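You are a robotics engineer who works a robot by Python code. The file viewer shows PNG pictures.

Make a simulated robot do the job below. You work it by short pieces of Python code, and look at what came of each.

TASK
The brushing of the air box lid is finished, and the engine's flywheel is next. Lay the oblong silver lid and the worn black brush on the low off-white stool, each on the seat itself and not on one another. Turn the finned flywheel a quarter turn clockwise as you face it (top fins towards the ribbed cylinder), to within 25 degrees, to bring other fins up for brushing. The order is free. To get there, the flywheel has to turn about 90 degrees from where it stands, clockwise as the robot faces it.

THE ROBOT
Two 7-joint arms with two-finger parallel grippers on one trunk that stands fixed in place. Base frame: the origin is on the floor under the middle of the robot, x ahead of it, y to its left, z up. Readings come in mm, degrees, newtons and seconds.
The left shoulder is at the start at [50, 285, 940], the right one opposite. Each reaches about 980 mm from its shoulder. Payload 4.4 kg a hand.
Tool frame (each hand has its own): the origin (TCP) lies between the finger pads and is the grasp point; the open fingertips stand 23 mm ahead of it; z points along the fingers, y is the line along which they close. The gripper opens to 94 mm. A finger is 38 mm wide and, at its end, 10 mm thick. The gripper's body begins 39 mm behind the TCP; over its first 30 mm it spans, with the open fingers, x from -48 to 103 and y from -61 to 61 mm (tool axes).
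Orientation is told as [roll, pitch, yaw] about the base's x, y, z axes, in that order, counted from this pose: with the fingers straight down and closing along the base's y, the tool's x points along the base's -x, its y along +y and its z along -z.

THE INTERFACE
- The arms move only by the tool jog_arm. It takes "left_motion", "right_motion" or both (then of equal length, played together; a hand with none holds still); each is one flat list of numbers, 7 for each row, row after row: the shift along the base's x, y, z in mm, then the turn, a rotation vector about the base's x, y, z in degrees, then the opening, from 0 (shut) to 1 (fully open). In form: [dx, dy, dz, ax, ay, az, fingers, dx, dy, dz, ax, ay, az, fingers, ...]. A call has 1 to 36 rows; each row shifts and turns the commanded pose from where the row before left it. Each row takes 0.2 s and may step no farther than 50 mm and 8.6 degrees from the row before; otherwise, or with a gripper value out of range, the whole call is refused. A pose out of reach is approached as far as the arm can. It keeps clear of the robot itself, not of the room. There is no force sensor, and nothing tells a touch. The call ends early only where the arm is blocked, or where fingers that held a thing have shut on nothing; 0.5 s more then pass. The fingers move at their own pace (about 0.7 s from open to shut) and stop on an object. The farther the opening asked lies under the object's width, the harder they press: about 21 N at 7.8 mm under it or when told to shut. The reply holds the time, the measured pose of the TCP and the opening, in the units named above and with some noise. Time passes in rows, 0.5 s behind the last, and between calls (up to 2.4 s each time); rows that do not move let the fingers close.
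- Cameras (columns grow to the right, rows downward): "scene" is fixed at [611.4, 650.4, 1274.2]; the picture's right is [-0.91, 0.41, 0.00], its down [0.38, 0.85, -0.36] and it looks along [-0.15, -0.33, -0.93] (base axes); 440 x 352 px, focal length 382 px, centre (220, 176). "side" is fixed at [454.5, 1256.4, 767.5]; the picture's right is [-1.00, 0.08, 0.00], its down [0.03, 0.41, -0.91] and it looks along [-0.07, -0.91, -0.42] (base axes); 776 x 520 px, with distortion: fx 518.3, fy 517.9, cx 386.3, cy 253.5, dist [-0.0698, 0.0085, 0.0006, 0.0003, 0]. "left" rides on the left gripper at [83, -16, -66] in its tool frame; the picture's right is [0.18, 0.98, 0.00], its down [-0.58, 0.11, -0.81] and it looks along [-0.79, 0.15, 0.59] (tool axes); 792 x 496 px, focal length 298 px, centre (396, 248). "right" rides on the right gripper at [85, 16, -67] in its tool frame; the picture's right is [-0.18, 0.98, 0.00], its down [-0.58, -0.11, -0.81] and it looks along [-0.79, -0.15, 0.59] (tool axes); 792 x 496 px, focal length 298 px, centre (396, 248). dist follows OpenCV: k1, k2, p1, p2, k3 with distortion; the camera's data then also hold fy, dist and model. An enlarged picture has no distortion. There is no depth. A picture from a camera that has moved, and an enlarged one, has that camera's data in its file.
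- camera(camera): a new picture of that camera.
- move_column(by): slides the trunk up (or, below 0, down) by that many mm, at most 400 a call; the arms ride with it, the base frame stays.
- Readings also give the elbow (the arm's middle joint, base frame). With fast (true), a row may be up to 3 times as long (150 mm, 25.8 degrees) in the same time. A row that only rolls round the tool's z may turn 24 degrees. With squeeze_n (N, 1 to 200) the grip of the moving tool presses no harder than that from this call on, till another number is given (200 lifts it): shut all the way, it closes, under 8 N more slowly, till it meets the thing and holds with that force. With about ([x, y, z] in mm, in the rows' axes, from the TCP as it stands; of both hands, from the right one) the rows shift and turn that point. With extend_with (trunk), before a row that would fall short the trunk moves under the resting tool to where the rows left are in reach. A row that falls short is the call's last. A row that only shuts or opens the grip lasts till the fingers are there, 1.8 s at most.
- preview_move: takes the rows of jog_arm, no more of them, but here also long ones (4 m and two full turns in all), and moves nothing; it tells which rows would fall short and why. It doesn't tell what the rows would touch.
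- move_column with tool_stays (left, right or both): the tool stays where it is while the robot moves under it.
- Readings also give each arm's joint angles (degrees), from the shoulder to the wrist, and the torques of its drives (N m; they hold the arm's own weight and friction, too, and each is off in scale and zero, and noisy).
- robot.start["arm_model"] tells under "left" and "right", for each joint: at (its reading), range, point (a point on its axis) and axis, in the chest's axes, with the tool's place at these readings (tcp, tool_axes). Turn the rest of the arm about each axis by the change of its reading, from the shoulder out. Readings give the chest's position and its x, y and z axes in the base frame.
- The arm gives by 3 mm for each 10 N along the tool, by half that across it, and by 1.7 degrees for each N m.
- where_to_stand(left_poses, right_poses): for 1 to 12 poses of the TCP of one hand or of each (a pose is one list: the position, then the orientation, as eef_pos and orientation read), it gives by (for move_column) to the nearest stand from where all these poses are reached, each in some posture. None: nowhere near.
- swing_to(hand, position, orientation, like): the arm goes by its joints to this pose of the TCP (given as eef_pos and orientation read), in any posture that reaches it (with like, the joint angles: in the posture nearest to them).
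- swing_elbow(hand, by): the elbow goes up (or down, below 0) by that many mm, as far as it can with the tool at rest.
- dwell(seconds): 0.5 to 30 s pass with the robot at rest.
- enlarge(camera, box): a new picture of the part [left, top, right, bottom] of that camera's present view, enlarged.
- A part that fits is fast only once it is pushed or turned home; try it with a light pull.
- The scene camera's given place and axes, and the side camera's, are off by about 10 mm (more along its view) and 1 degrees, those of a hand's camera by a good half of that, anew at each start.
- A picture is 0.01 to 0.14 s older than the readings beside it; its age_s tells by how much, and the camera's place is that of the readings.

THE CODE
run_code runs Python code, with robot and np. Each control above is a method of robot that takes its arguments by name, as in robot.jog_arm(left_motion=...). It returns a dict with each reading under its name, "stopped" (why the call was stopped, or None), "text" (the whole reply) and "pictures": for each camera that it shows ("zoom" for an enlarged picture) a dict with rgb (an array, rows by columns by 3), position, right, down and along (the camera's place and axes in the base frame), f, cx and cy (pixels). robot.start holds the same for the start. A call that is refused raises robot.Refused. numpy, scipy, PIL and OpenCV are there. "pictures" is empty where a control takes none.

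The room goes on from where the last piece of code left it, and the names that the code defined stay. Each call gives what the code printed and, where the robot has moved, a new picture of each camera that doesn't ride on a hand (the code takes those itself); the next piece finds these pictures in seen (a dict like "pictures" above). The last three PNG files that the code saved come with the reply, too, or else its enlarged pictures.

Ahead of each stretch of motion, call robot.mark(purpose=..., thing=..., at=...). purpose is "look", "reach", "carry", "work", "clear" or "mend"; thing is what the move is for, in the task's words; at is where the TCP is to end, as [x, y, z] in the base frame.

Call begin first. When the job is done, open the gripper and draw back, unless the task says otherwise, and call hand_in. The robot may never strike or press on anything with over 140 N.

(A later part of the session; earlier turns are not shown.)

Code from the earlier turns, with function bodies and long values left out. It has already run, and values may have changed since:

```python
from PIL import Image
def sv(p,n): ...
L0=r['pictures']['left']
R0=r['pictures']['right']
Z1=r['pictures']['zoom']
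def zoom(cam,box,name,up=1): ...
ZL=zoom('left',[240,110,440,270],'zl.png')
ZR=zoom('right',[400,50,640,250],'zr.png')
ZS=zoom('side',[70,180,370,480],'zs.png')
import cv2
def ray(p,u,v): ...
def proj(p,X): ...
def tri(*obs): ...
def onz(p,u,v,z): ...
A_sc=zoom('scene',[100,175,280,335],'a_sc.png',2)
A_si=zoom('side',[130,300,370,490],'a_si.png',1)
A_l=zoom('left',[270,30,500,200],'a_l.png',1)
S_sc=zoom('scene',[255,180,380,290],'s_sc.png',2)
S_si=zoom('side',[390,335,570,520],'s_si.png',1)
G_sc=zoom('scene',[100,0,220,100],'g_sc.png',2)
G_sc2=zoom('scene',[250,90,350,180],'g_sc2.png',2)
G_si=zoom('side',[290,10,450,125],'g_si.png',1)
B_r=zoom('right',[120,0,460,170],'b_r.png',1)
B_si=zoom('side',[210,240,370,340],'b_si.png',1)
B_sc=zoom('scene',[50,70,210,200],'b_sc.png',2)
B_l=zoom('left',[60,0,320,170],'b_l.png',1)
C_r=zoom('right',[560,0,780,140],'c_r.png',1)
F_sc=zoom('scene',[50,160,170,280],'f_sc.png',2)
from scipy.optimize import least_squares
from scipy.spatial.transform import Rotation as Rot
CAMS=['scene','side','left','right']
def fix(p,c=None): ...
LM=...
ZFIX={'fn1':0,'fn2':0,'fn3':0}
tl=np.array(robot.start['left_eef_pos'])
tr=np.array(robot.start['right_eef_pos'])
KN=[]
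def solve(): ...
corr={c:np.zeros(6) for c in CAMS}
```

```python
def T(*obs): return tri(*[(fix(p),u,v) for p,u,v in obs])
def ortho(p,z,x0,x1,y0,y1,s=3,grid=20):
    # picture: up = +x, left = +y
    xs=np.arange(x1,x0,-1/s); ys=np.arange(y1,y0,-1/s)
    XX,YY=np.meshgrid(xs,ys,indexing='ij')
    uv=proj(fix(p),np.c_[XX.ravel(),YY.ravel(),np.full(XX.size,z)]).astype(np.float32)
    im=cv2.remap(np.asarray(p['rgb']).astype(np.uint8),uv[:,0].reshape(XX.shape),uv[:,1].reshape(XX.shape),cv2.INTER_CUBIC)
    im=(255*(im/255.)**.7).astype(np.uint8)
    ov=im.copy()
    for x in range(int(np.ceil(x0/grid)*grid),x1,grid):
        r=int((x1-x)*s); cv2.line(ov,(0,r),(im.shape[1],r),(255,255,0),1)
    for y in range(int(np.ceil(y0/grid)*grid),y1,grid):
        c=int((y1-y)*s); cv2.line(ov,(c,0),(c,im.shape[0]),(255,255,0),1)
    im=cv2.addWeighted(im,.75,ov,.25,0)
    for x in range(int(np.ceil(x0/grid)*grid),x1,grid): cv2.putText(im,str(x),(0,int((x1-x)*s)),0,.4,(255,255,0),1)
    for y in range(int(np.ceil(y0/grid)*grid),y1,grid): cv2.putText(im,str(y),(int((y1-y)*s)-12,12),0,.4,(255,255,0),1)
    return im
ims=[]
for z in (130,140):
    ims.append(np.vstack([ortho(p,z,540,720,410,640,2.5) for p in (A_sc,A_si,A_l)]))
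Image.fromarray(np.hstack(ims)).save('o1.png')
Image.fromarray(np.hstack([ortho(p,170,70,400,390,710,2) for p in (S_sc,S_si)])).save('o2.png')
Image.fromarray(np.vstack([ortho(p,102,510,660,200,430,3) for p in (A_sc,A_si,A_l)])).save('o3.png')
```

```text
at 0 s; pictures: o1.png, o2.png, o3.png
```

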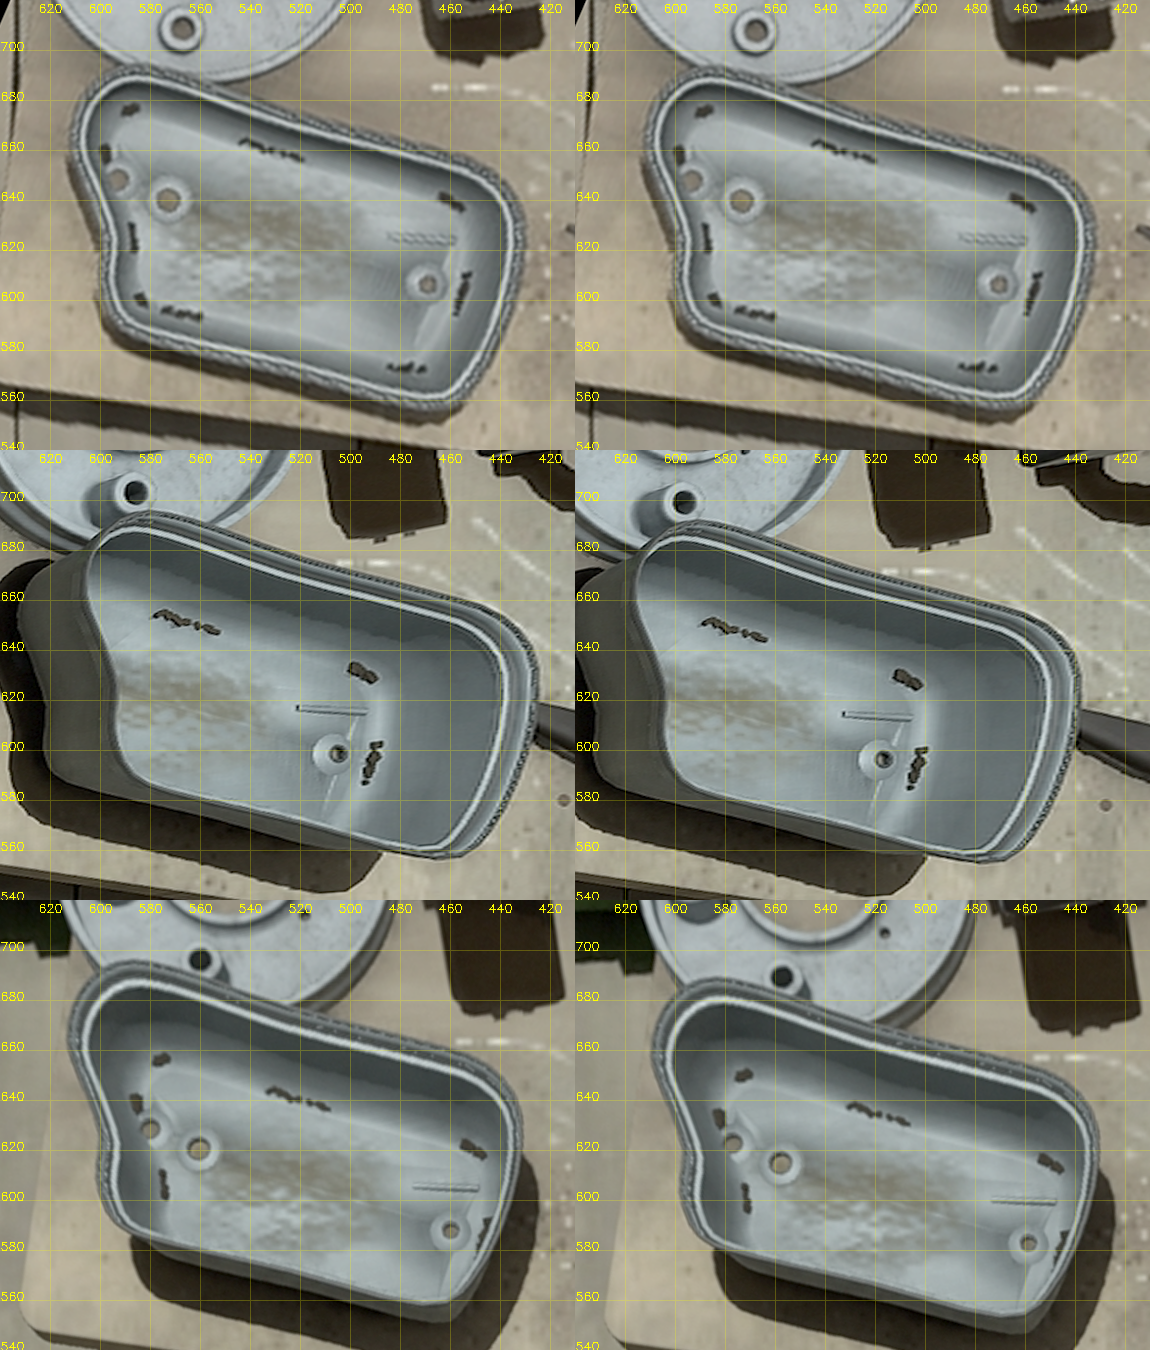

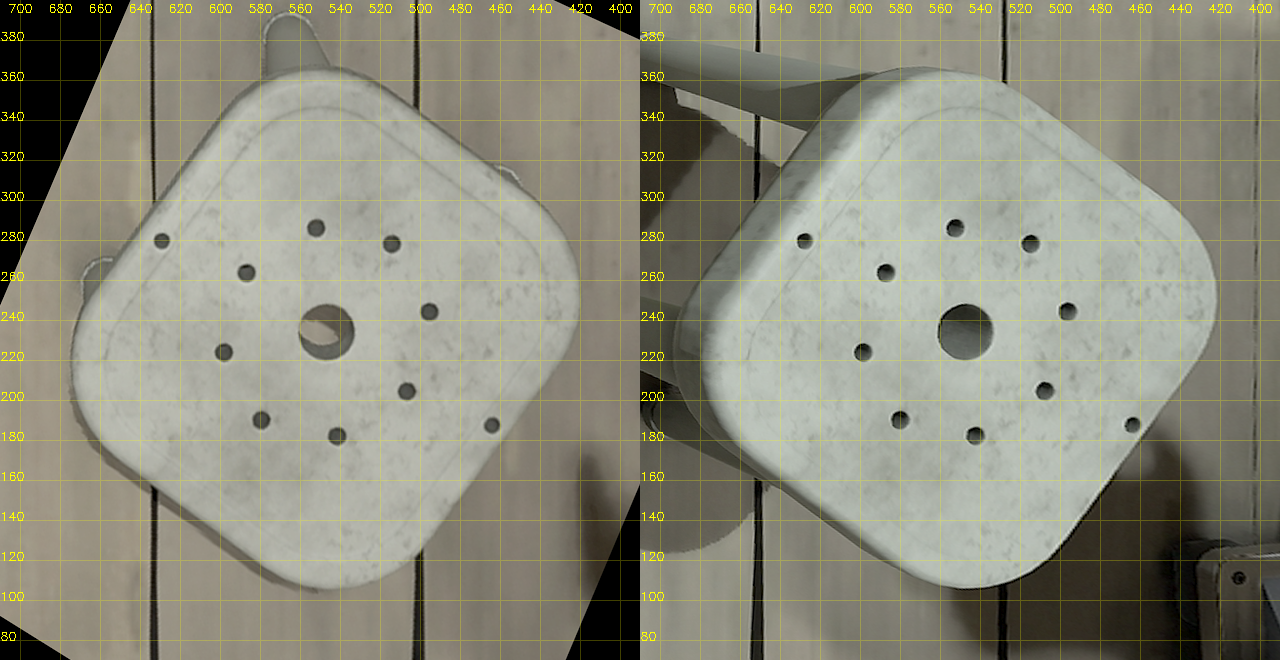

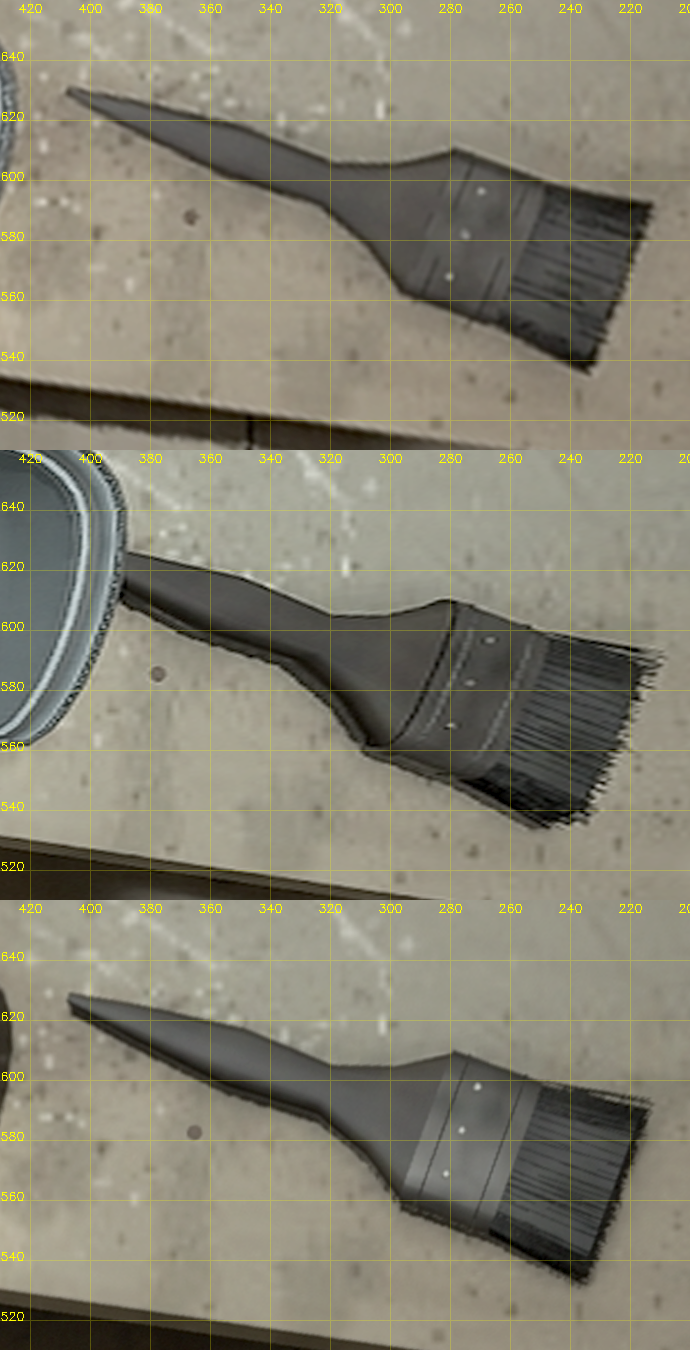

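```python
def zoomg(cam,box,name,up=1,g=.6):
    p=zoom(cam,box,name,up); p['cam']=cam
    Image.fromarray((255*(np.asarray(p['rgb'])/255.)**g).astype(np.uint8)).save(name)
    return p
W_r=zoomg('right',[445,100,615,225],'w_r.png',2)
W_l=zoomg('left',[270,140,400,250],'w_l.png',2)
W_si=zoomg('side',[140,205,270,375],'w_si.png',2)
```

```text
w_r.png {'f': 2361.4, 'cx': -270.9, 'cy': 1175.1} (992, 1584, 3)
w_l.png {'f': 2683.4, 'cx': 1342.7, 'cy': 974.5} (992, 1584, 3)
w_si.png {'f': 3106.0, 'cx': 1879.3, 'cy': 296.5} (1038, 1552, 3)
at 0 s; pictures: w_r.png, w_l.png, w_si.png
```

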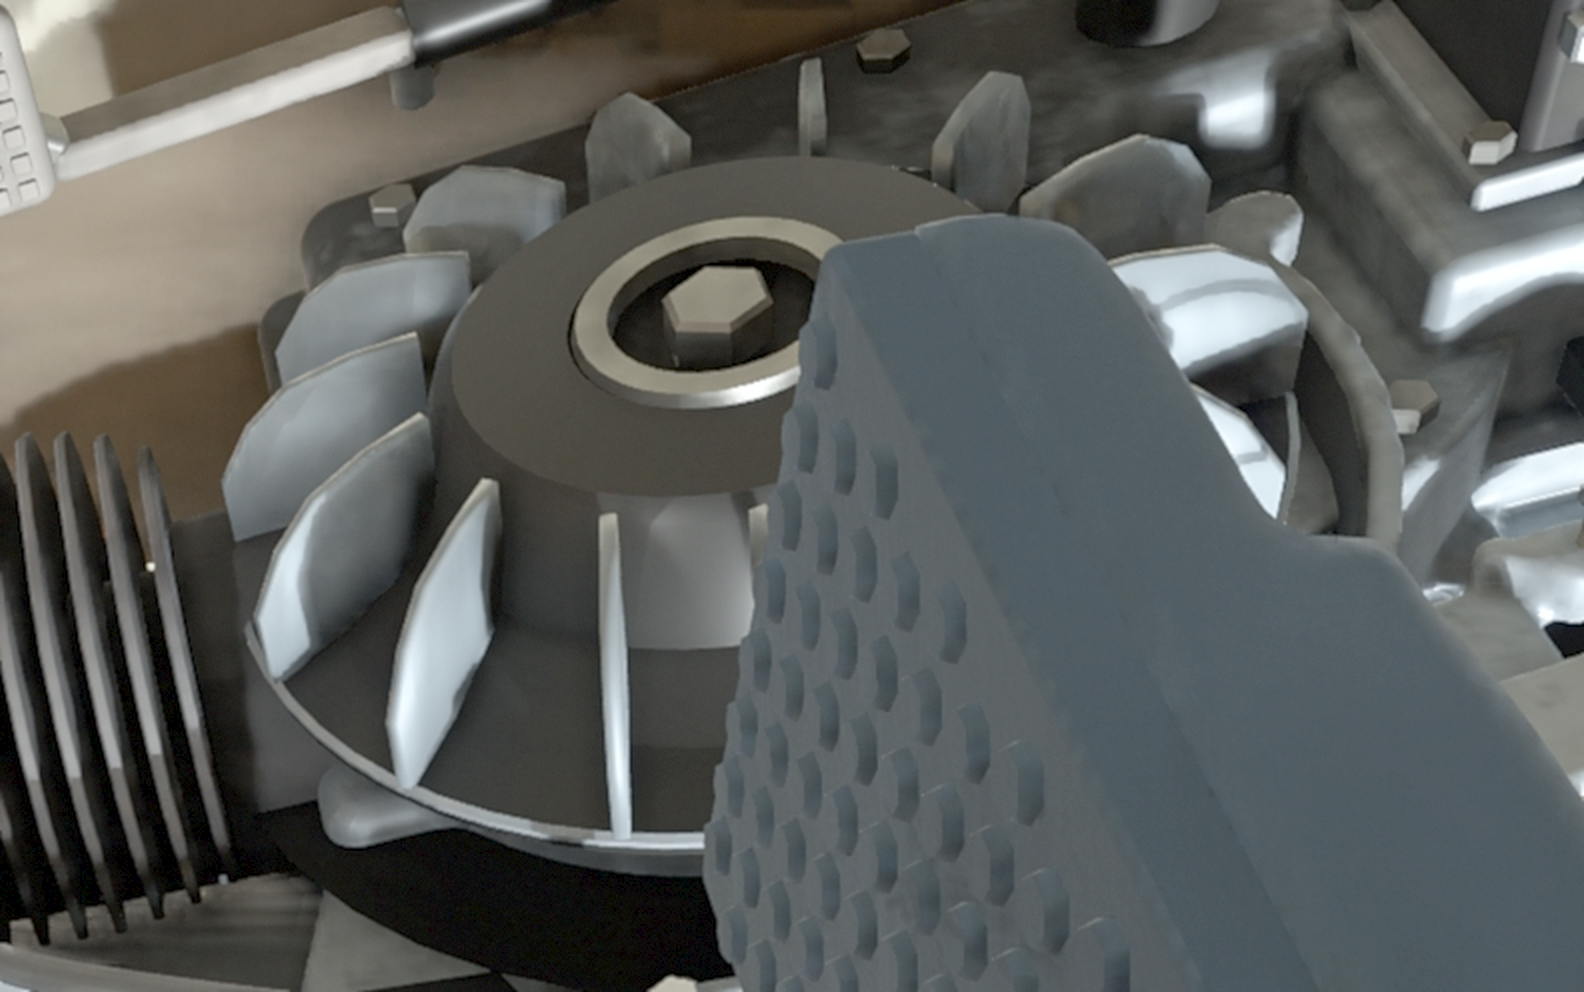

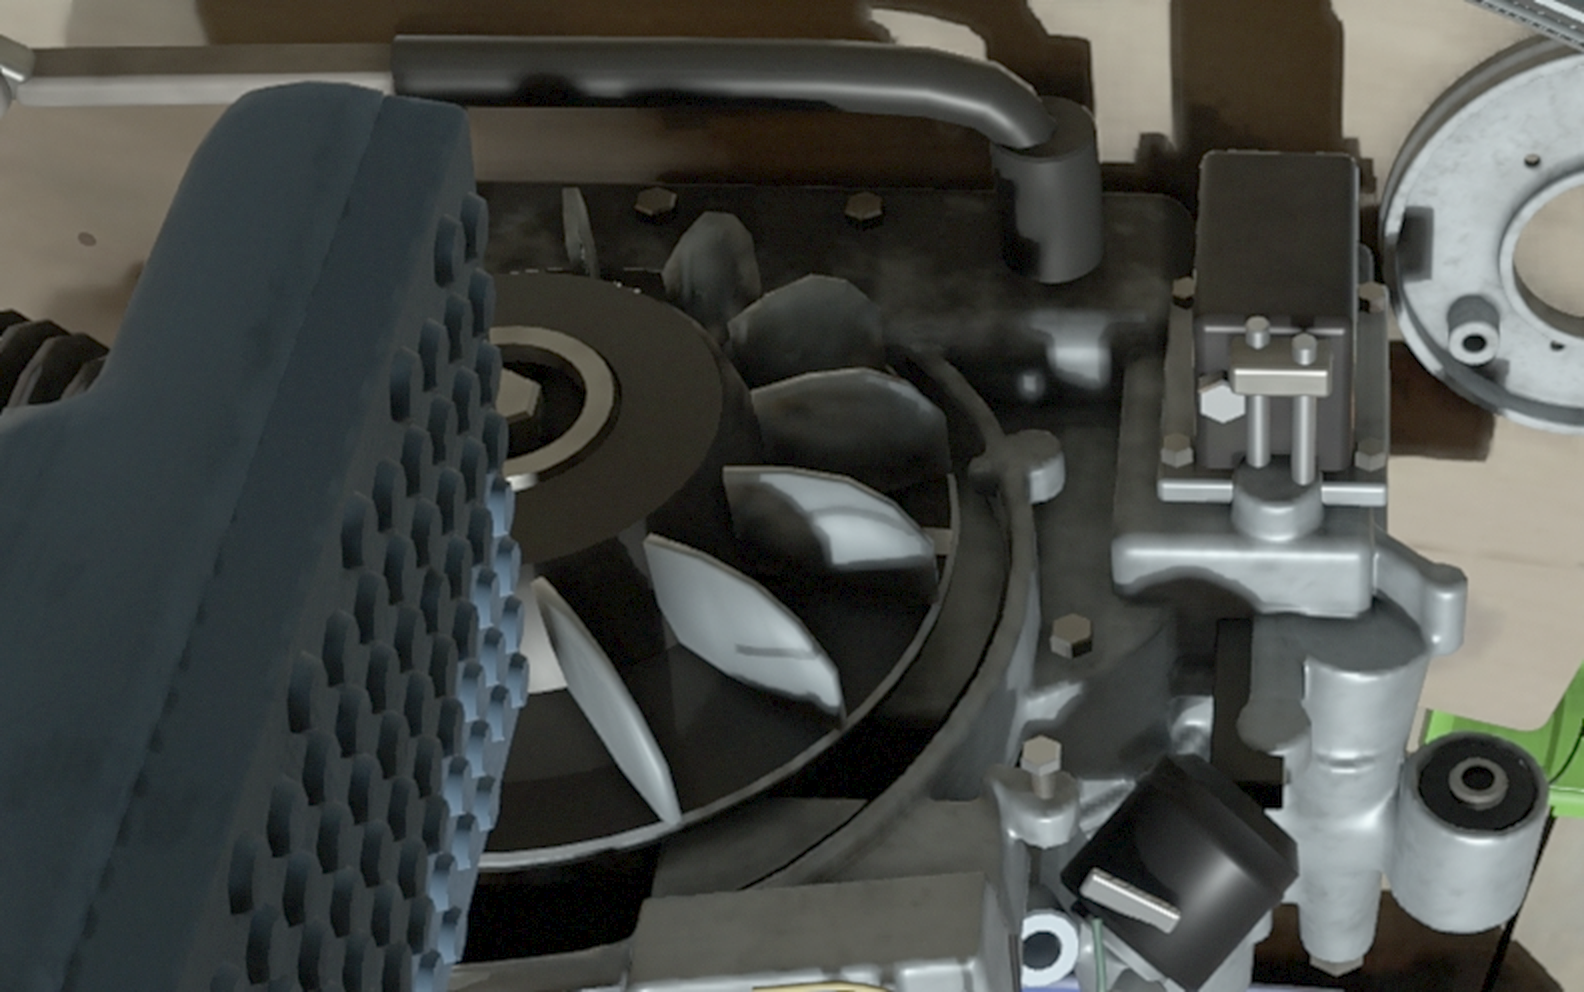

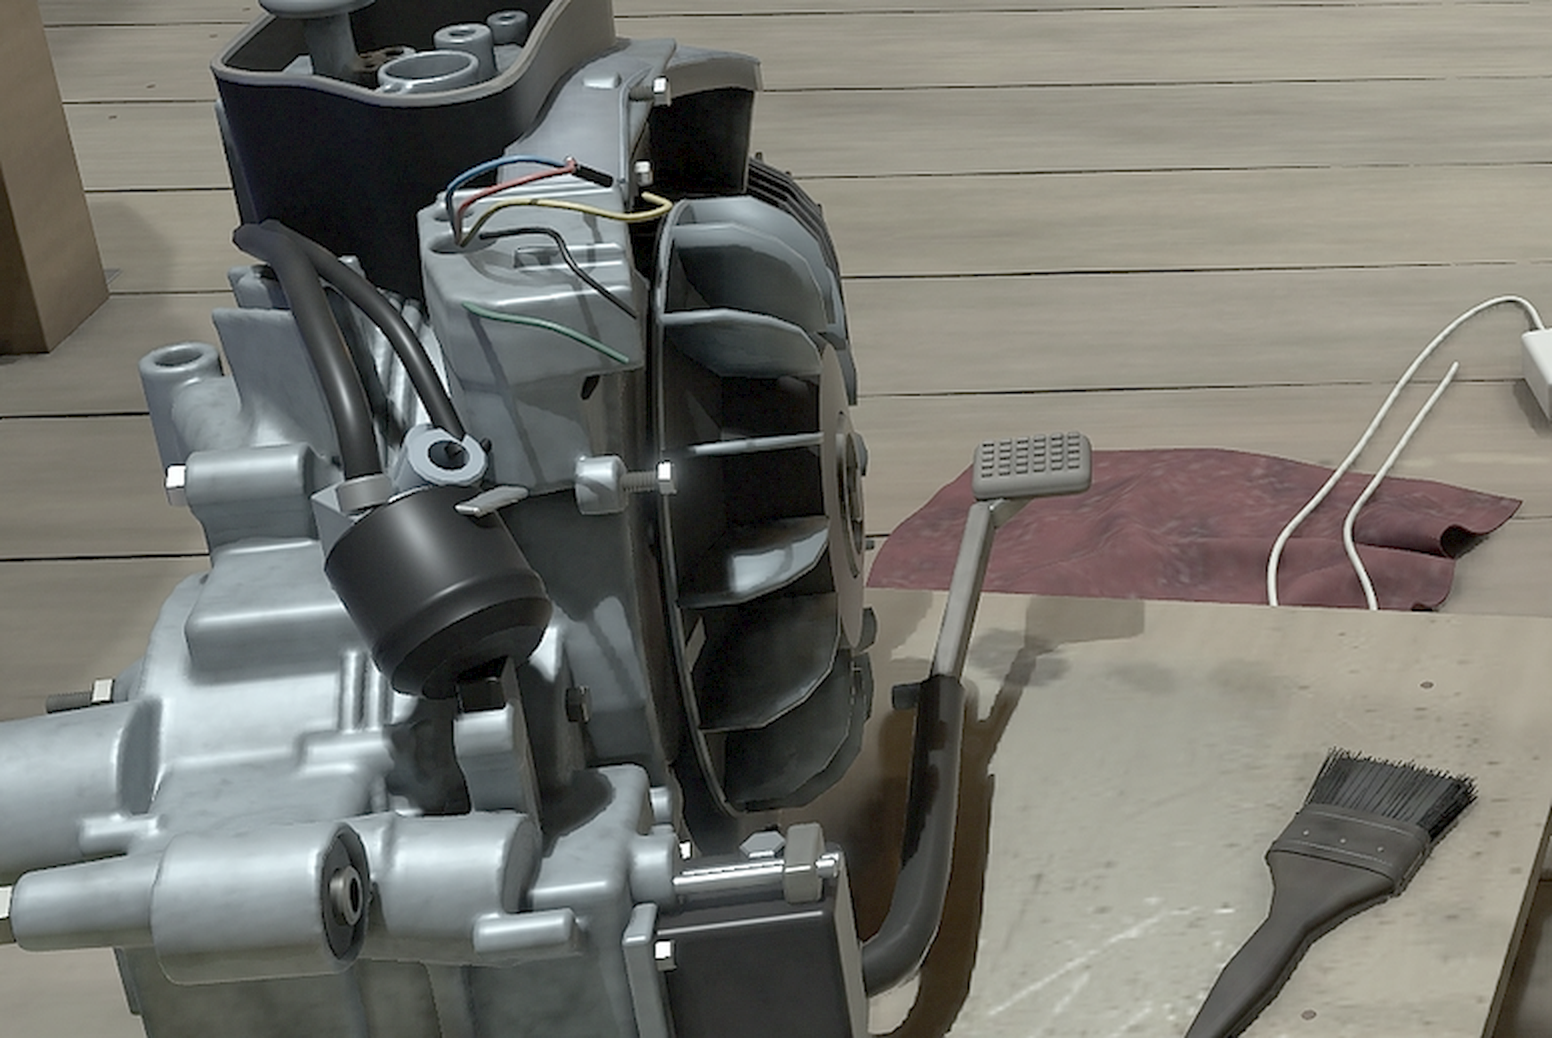

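```python
def onplane(p,u,v,C,n):
    o,d=ray(fix(p),u,v); return o+d*((C-o)@n)/(d@n)
def fr(yaw,pit=0):
    a=np.radians(yaw);b=np.radians(pit); n=np.array([np.cos(a)*np.cos(b),np.sin(a)*np.cos(b),np.sin(b)]); rt=np.array([np.sin(a),-np.cos(a),0]); return n,rt,np.cross(rt,n)
hub=[(W_r,*q) for q in [(452,365),(480,440),(560,484),(660,495),(750,490),(600,192),(700,163),(800,156),(900,170),(490,280)]]+[(W_l,*q) for q in [(720,400),(700,335),(640,293),(540,272),(700,462),(640,522),(540,563)]]+[(W_si,*q) for q in [(820,430),(826,540),(838,620),(824,350)]]
rim=[(W_r,*q) for q in [(248,630),(278,690),(400,792),(520,830),(620,843),(700,841)]]+[(W_l,*q) for q in [(490,861),(682,826),(850,720),(942,605),(954,480)]]+[(W_si,*q) for q in [(661,320),(673,605),(696,730),(730,808),(672,212)]]+[(F_sc,*q) for q in [(256,160),(275,210),(307,272),(360,362)]]
def circ_err(p,u,v,C,n,rt,up,R):
    t=np.radians(np.arange(0,360,.25)); X=C+R*(np.outer(np.sin(t),rt)+np.outer(np.cos(t),up)); q=fix(p)
    uv=proj(q,X); d=np.linalg.norm(uv-[u,v],axis=1); i=d.argmin()
    tg=uv[(i+1)%len(t)]-uv[i-1]; tg/=np.linalg.norm(tg); e=uv[i]-[u,v]
    return (tg[0]*e[1]-tg[1]*e[0])/q['f']*((X[i]-q['position'])@q['along'])
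def res(x):
    C=x[:3];n,rt,up=fr(x[3],x[7])
    return np.array([circ_err(p,u,v,C,n,rt,up,x[4]) for p,u,v in hub]+[circ_err(p,u,v,C+n*x[5],n,rt,up,x[6]) for p,u,v in rim]+[x[7]/2])
print(T((W_r,718,298),(W_l,492,392),(W_si,855,495)))
s=least_squares(res,[760,260,270,-5,48,40,90,0],diff_step=None)
print(s.x.round(1),s.fun.round(1))
FW=s.x
def face(p,d,half=130,s=3.5,g=.55):
    n,rt,up=fr(FW[3],FW[7]); C=FW[:3]+n*d
    a=np.arange(-half,half,1/s); U,V=np.meshgrid(a,-a)
    X=C+np.outer(U.ravel(),rt)+np.outer(V.ravel(),up)
    uv=proj(fix(p),X).astype(np.float32)
    im=cv2.remap(np.asarray(p['rgb']).astype(np.uint8),uv[:,0].reshape(U.shape),uv[:,1].reshape(U.shape),cv2.INTER_CUBIC)
    im=(255*(im/255.)**g).astype(np.uint8); ov=im.copy(); c=int(half*s)
    for r in range(20,half,20): cv2.circle(ov,(c,c),int(r*s),(255,255,0),1)
    for t in range(0,360,15):
        e=(int(c+(half-10)*s*np.sin(np.radians(t))),int(c-(half-10)*s*np.cos(np.radians(t))))
        cv2.line(ov,(c,c),e,(255,255,0),1); cv2.putText(im,str(t if t<=180 else t-360),(e[0]-12,e[1]),0,.45,(255,255,0),1)
    return cv2.addWeighted(im,.8,ov,.2,0)
Image.fromarray(np.hstack([face(W_r,0),face(W_l,0)])).save('o1.png')
Image.fromarray(np.hstack([face(W_r,FW[5]),face(W_l,FW[5])])).save('o2.png')
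```

```text
(array([744.2, 261.5, 247. ]), [0.8, 1.2, 0.6])
[751.1 262.6 245.4  11.4  54.5  44.4 107.3   1.8] [-1.  -1.5 -0.9 -0.5  0.9  2.7  1.5  0.1 -0.5  0.5 -1.1 -1.1 -0.6  1.
  0.4  1.7  1.6  0.2  0.8  0.1 -0.6  1.7  0.3 -0.1 -0.3  0.  -0.3  0.3
  1.4 -0.4  0.2 -0.9 -0.8  0.3 -1.3 -1.  -0.4 -3.1 -1.9 -0.6  0.3  0.9]
at 0 s; pictures: o1.png, o2.png
```

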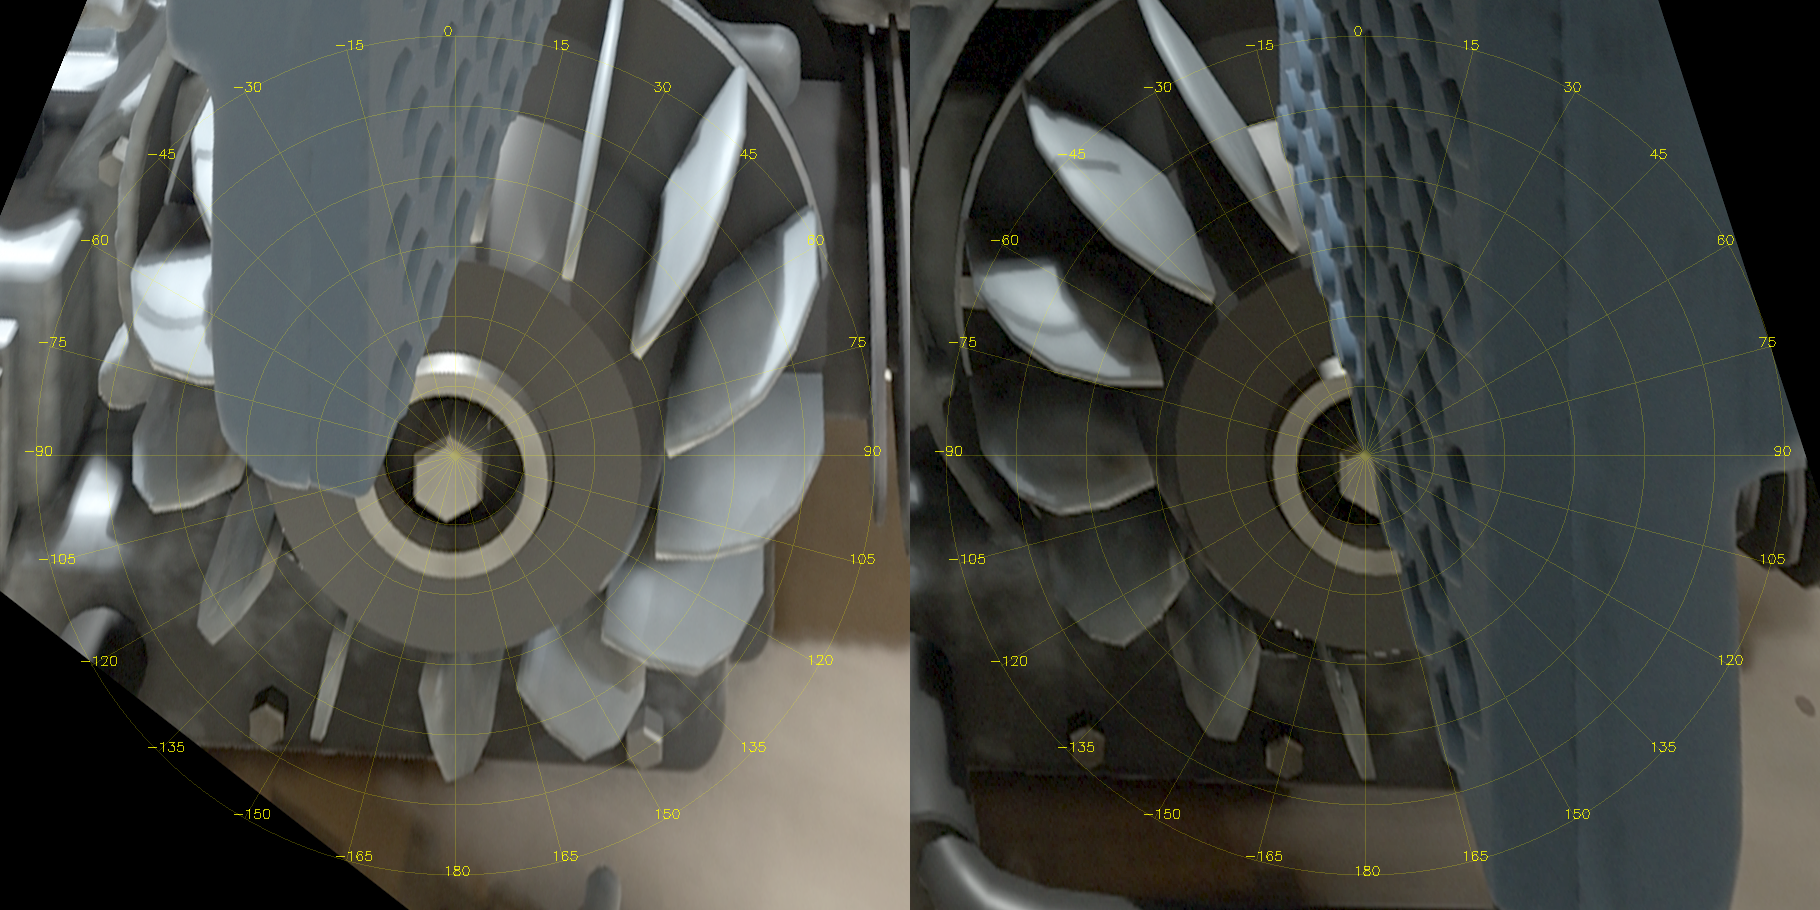

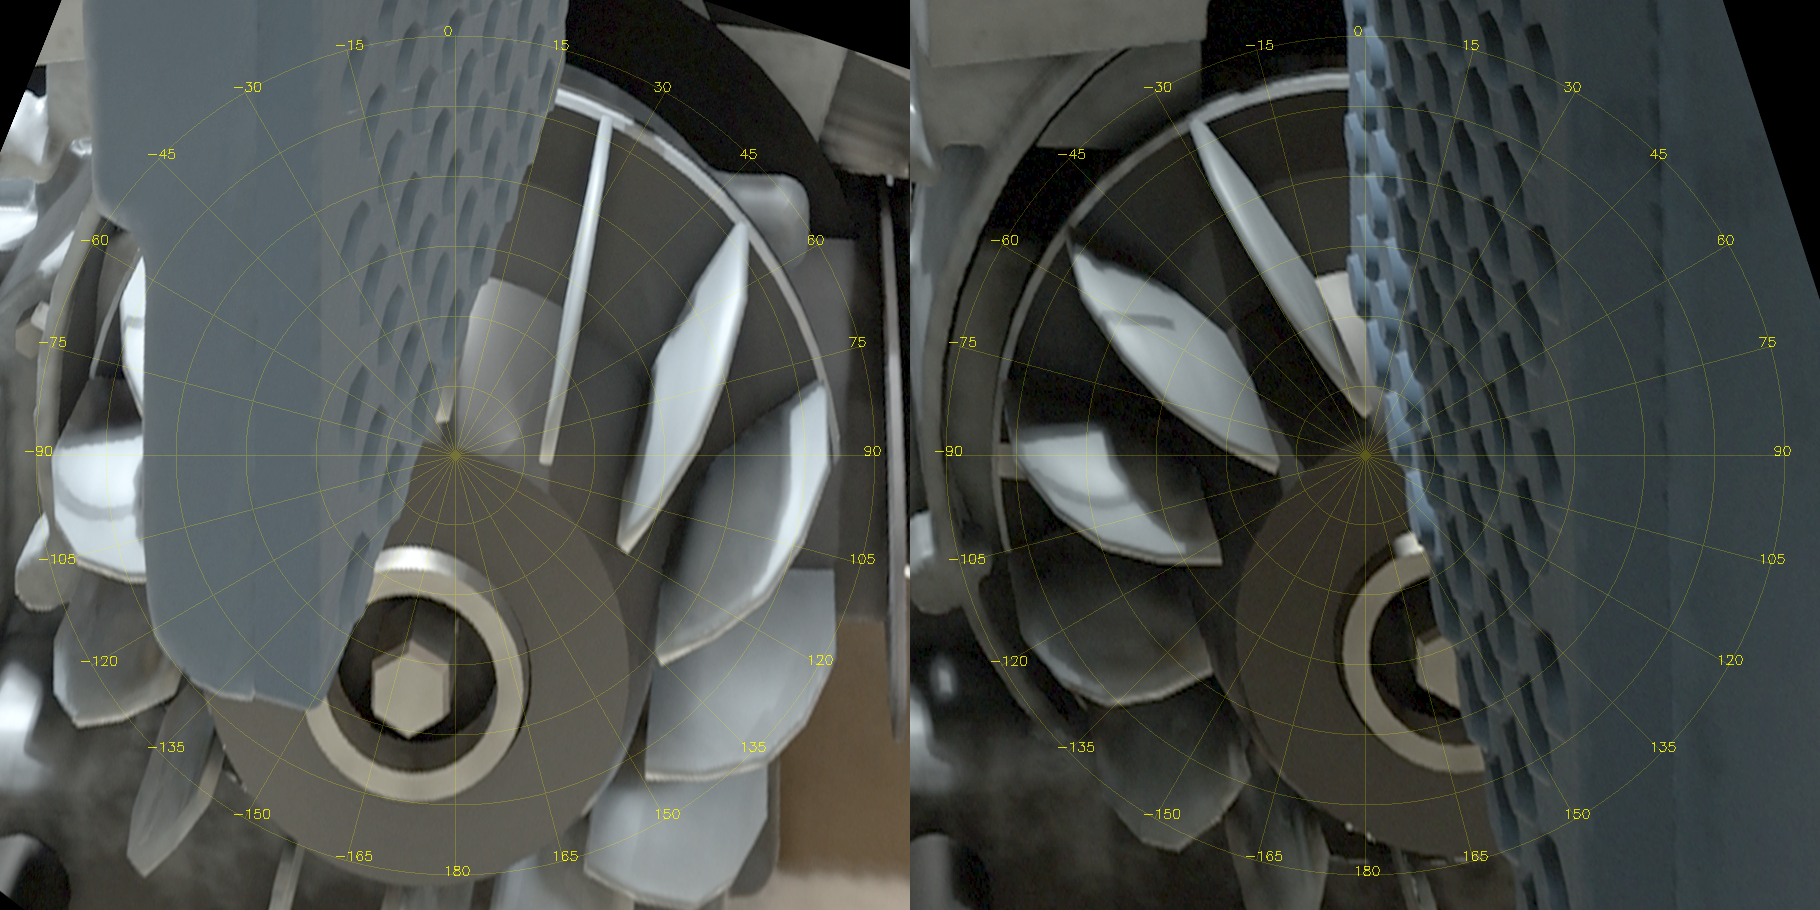

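```python
R0m=np.diag([-1.,1,-1])
def R_of(o): return Rot.from_euler('xyz',o,degrees=True).as_matrix()@R0m
def o_of(R): return Rot.from_matrix(R@R0m.T).as_euler('xyz',degrees=True)
def unit(v): v=np.array(v,float); return v/np.linalg.norm(v)
def Rzy(z,y):
    z=unit(z); y=np.array(y,float); y=unit(y-z*(y@z)); return np.array([np.cross(y,z),y,z]).T
SH=np.array([50,285,920.])
def wd(p,R): return np.linalg.norm(np.array(p)-162*R[:,2]-SH)
def pose(p,R): return [float(v) for v in np.r_[p,o_of(R)]]
for x in (520,540,550,555,560,565,570,580):
    p=[x,285,117];R=R_of([0,0,0])
    r=robot.where_to_stand(left_poses=[pose(p,R)])
    print(x,round(wd(p,R),1),r['text'])
print(r.keys())
```

```text
520 794.8 by: None
540 806.8 by: None
550 812.9 by: None
555 816.0 by: None
560 819.1 by: None
565 822.3 by: None
570 825.4 by: None
580 831.7 by: None
dict_keys(['stopped', 'text', 'by', 'pictures'])
at 0 s; pictures: scene, side
```

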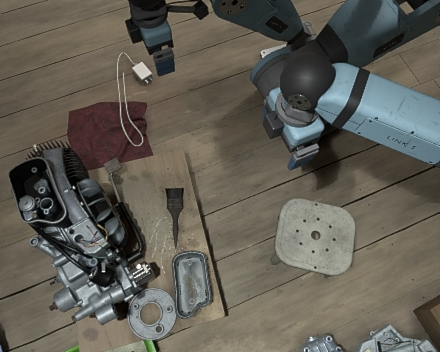

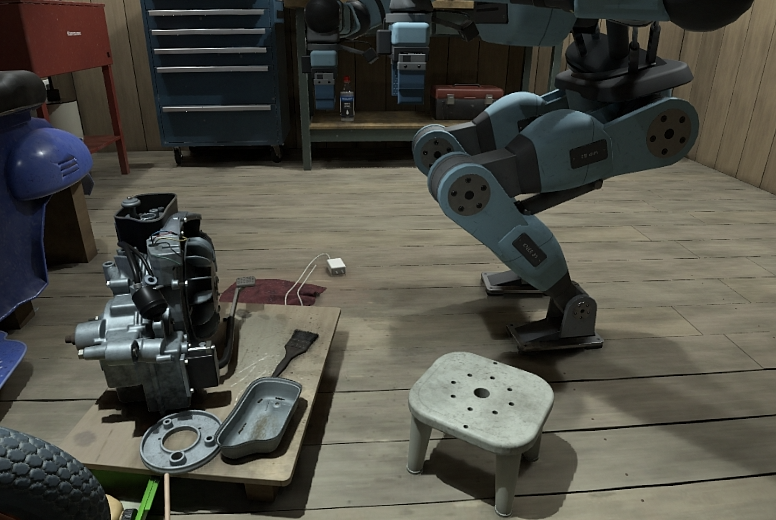

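```python
cur={'left':(tl.copy(),R_of(robot.start['left_orientation'])),'right':(tr.copy(),R_of(robot.start['right_orientation']))}
def longrows(wps,hand='left',start=None):
    p0,Ra=start or cur[hand]; rows=[]
    for p,R,g in wps:
        rows+=list(np.array(p)-p0)+list(np.degrees(Rot.from_matrix(R@Ra.T).as_rotvec()))+[g]; p0,Ra=np.array(p,float),R
    return [float(v) for v in rows]
for x in (400,480,520,550,580):
    p=[x,330,117];R=R_of([0,0,0])
    print(x,round(wd(p,R),1),robot.where_to_stand(left_poses=[pose(p,R)])['text'])
    r=robot.preview_move(left_motion=longrows([(p,R,1)])); print(r['text'])
print(r.keys())
```

```text
400 731.7 by: 0.0
every row is in reach
480 773.2 by: None
every row is in reach
520 796.1 by: None
every row is in reach
550 814.2 by: None
left hand would fall short: row 1 (row 1: the arm is stretched; short by 9.0 mm and 0.0 degrees; no clear posture reaches the last pose from here; with extend_with the robot looks for a place from which the rows are in reach)
580 833.0 by: None
left hand would fall short: row 1 (row 1: the arm is stretched; short by 28.0 mm and 0.0 degrees; no clear posture reaches the last pose from here; with extend_with the robot looks for a place from which the rows are in reach)
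dict_keys(['stopped', 'text', 'left hand would fall short', 'pictures'])
at 0 s; pictures: scene, side
```

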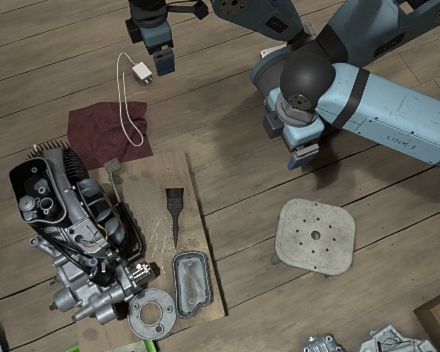

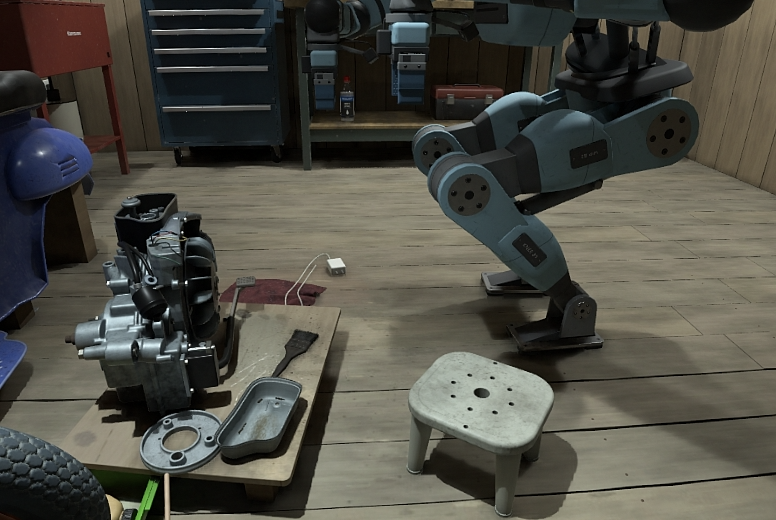

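```python
def cyl(X):
    n,rt,up=fr(FW[3],FW[7]); d=np.array(X)-FW[:3]
    return dict(a=round(d@n,1),r=round(np.hypot(d@rt,d@up),1),th=round(np.degrees(np.arctan2(d@rt,d@up)),1))
def W(a,r,th):
    n,rt,up=fr(FW[3],FW[7]); t=np.radians(th); return FW[:3]+a*n+r*(np.sin(t)*rt+np.cos(t)*up)
for nm,obs in {'Ftip':[(W_l,650,538),(W_si,821,438)],'Froot':[(W_l,843,716),(W_si,668,455)],
 'Etip':[(W_l,540,580),(W_si,820,372),(F_sc,487,352)],'Eroot':[(W_l,675,824),(W_si,668,320)],
 'Gtip':[(W_l,724,468),(W_si,826,518)],'Groot':[(W_l,936,600),(W_si,680,605)],
 'Croot':[(W_r,621,836),(F_sc,311,269)],'Ctip':[(W_r,609,515),(F_sc,413,232)],
 'Dtip':[(W_r,758,508),(F_sc,442,279)],
 'bolt':[(W_l,1042,750),(W_si,672,478),(F_sc,485,532)],
 'yellow':[(W_si,670,207),(F_sc,372,381),(ZL,370,435)],
 'lever':[(W_r,410,30),(W_l,395,65),(W_si,945,680),(F_sc,502,248)],
 }.items():
    X,e=T(*obs); print(nm,X,e,cyl(X))
F2_sc=zoomg('scene',[75,175,155,265],'f2.png',2)
W2_si=zoomg('side',[170,225,240,315],'w2.png',2)
```

```text
Ftip [740.1 305.9 291.9] [0.4, 0.4] {'a': np.float64(-0.9), 'r': np.float64(64.5), 'th': np.float64(-43.8)}
Froot [773.5 354.2 311. ] [0.9, 0.9] {'a': np.float64(41.9), 'r': np.float64(107.0), 'th': np.float64(-53.0)}
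Etip [737.3 302.1 310.7] [17.5, 4.0, 19.4] {'a': np.float64(-3.8), 'r': np.float64(77.5), 'th': np.float64(-32.3)}
Eroot [779.3 319.4 343.7] [0.9, 0.9] {'a': np.float64(41.8), 'r': np.float64(109.3), 'th': np.float64(-27.3)}
Gtip [738.  319.5 268.3] [1.0, 1.0] {'a': np.float64(-1.0), 'r': np.float64(62.7), 'th': np.float64(-68.5)}
Groot [772.2 372.7 268. ] [0.3, 0.3] {'a': np.float64(43.0), 'r': np.float64(106.0), 'th': np.float64(-78.4)}
Croot [806.  244.9 321.7] [17.0, 17.0] {'a': np.float64(52.6), 'r': np.float64(79.9), 'th': np.float64(20.6)}
Ctip [759.6 239.2 283.1] [7.6, 7.6] {'a': np.float64(4.8), 'r': np.float64(44.9), 'th': np.float64(33.2)}
Dtip [754.6 267.6 290.9] [9.8, 9.8] {'a': np.float64(5.8), 'r': np.float64(45.6), 'th': np.float64(-5.3)}
bolt [757.7 402.4 327.5] [1.0, 0.8, 1.0] {'a': np.float64(36.5), 'r': np.float64(158.1), 'th': np.float64(-59.2)}
yellow [767.7 345.7 396. ] [5.2, 3.0, 2.9] {'a': np.float64(37.2), 'r': np.float64(168.8), 'th': np.float64(-27.6)}
lever [734.3 216.1 142. ] [0.6, 1.9, 1.0, 1.1] {'a': np.float64(-28.8), 'r': np.float64(110.9), 'th': np.float64(157.6)}
f2.png {'f': 2989.4, 'cx': 1261.9, 'cy': 8.3} (704, 880, 3)
w2.png {'f': 5895.6, 'cx': 2860.5, 'cy': 329.9} (1038, 1552, 3)
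at 0 s; pictures: f2.png, w2.png
```

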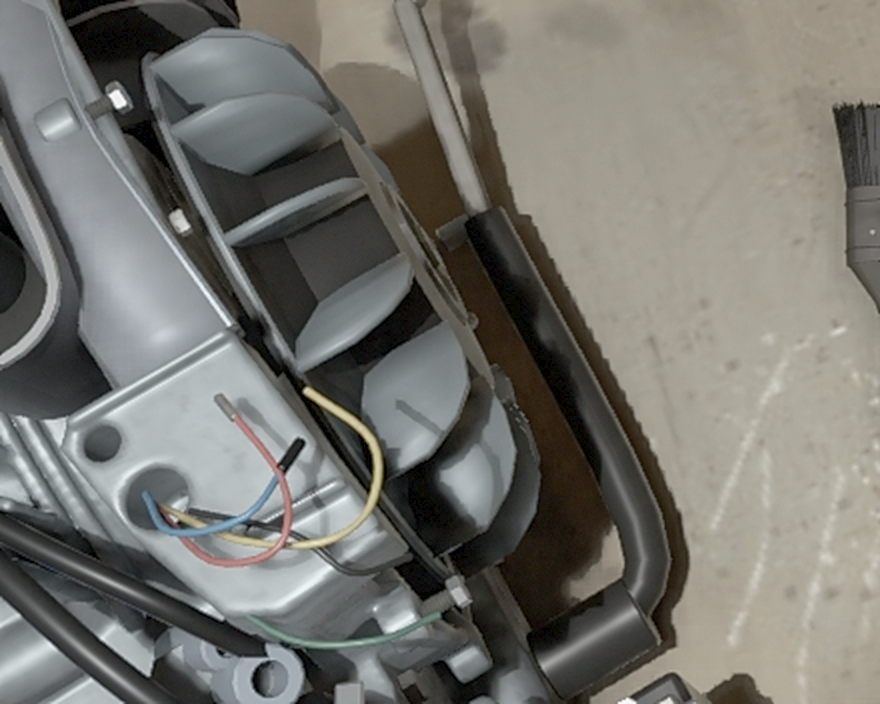

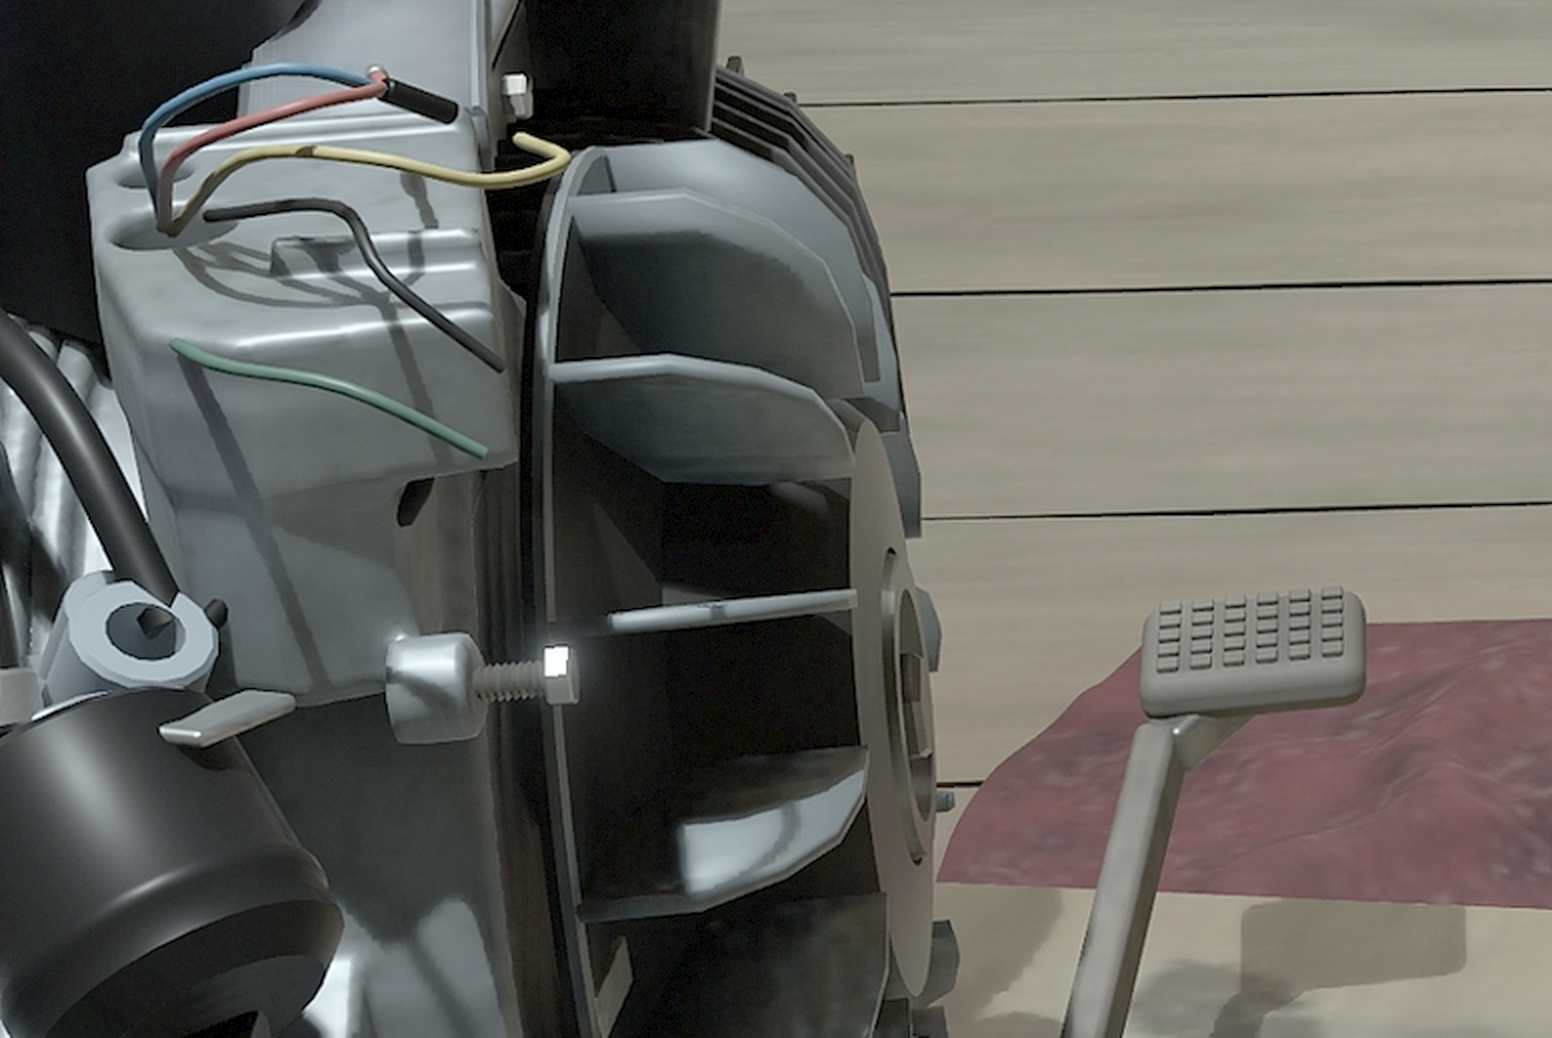

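```python
def cyl(X):
    n,rt,up=fr(FW[3],FW[7]); d=np.array(X)-FW[:3]
    return np.round([d@n,np.hypot(d@rt,d@up),np.degrees(np.arctan2(d@rt,d@up))],1)
# joint fit: 14 fins, tips and roots, level axis
tips=[(W_l,650,538,0),(W_l,540,580,1),(W_l,724,468,-1),(W_r,758,508,2),(W_r,609,515,3),(W_r,490,481,4),(W_r,423,415,5),(W_r,416,335,6),(W_r,467,254,7),(W_r,565,183,8),
 (W2_si,855,599,0),(W2_si,866,747,-1),(W2_si,851,477,1),(W2_si,886,894,-2)]
roots=[(W_l,843,716,0),(W_l,675,824,1),(W_l,936,600,-1),(W_r,621,836,3),(W_r,407,787,4),(W_r,276,680,5),(W_r,236,540,6),(W2_si,553,373,1),(W2_si,581,911,-1),(W2_si,569,200,2),(F2_sc,301,366,2),(F2_sc,227,238,3),(F2_sc,174,128,4)]
def Wx(x,a,r,th):
    n,rt,up=fr(x[3],x[7]); t=np.radians(th); return x[:3]+a*n+r*(np.sin(t)*rt+np.cos(t)*up)
def e_(p,u,v,X):
    q=fix(p); return list((proj(q,X)-[u,v])/q['f']*((X-q['position'])@q['along']))
def res2(x):
    r=list(res(x[:8])*.5)+[x[7]/.3]
    for p,u,v,k in tips: r+=e_(p,u,v,Wx(x,x[8],x[9],x[10]+k*360/14))
    for p,u,v,k in roots: r+=e_(p,u,v,Wx(x,x[11],x[12],x[13]+k*360/14))
    r+=e_(W_r,718,298,Wx(x,x[14],0,0))
    return np.array(r)
s=least_squares(res2,np.r_[FW[:8],-1,63,-43,42,107,-52.5,-6]); FW=s.x
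print(FW.round(1)); print(s.fun[43:].round(1))
Pt=W(*FW[8:11]);Pr=W(*FW[11:14]); n,rt,up=fr(FW[3],FW[7])
fn=unit(np.cross(n,Pr-Pt)); fr_=np.cross(fn,n); print('normal',fn,'along',fr_)
for uv in [(648,538),(700,554),(752,580),(805,622),(835,672),(843,716),(790,705),(740,682),(680,640),(655,590)]:
    X=onplane(W_l,*uv,Pt,fn); print(uv,cyl(X),round((X-Pt)@fr_,1))
# arm model
AM=robot.start['arm_model']['left']
def fk(q,chest=np.array([.5,-.4,920.])):
    R=np.eye(3);t=np.zeros(3);pts=[]
    for i in range(7):
        p=np.array(AM['point'][i]);pts.append(R@p+t+chest)
        Ri=Rot.from_rotvec(unit(AM['axis'][i])*np.radians(q[i]-AM['at'][i])).as_matrix()
        t=t+R@(p-Ri@p);R=R@Ri
    return R@np.array(AM['tcp'])+t+chest,R@np.array(AM['tool_axes']).T,pts
print(fk(AM['at'])[:2])
```

```text
[ 7.488e+02  2.641e+02  2.480e+02  9.100e+00  5.370e+01  4.150e+01
  1.081e+02 -2.000e-01 -2.300e+00  6.220e+01 -4.440e+01  4.150e+01
  1.018e+02 -5.760e+01 -4.700e+00]
[  0.6   0.6   0.2   0.6   1.6   1.3   0.9  -0.2   0.7  -0.3   0.8  -0.6
   1.1  -0.5   1.4  -0.8   1.2  -1.    0.5  -0.7  -0.3  -0.1  -0.1   1.3
   0.1  -1.7  -0.1   1.    2.   -3.5   6.2  -6.2  -1.4  -5.4  10.   -3.8
  10.4  -1.6   9.1   1.1   7.6   4.8  -1.2   9.9   0.5   6.4  -1.4   9.4
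 -19.3 -31.1 -13.3 -25.1  -4.2 -12.1   1.4  -0. ]
normal [ 0.03971886 -0.22954096  0.97248823] along [-0.15303769  0.96037593  0.23293248]
(648, 538) [ -3.   61.3 -43.9] -1.0
(700, 554) [ -1.1  72.3 -49.3] 11.7
(752, 580) [  4.3  83.2 -53.1] 23.8
(805, 622) [ 15.4  94.  -55.9] 35.4
(835, 672) [ 31.4  99.1 -57. ] 40.8
(843, 716) [ 47.5  99.  -57. ] 40.6
(790, 705) [ 47.5  85.9 -53.9] 26.7
(740, 682) [ 42.6  74.6 -50.2] 14.2
(680, 640) [ 31.4  62.6 -44.6] 0.5
(655, 590) [ 14.9  59.8 -42.9] -2.8
(array([362. , 411.6, 653.8]), array([[-1.e+00, -8.e-04,  7.e-04],
       [-8.e-04,  1.e+00,  8.e-04],
       [-7.e-04,  8.e-04, -1.e+00]]))
at 0 s; pictures: none, as the robot has not moved
```

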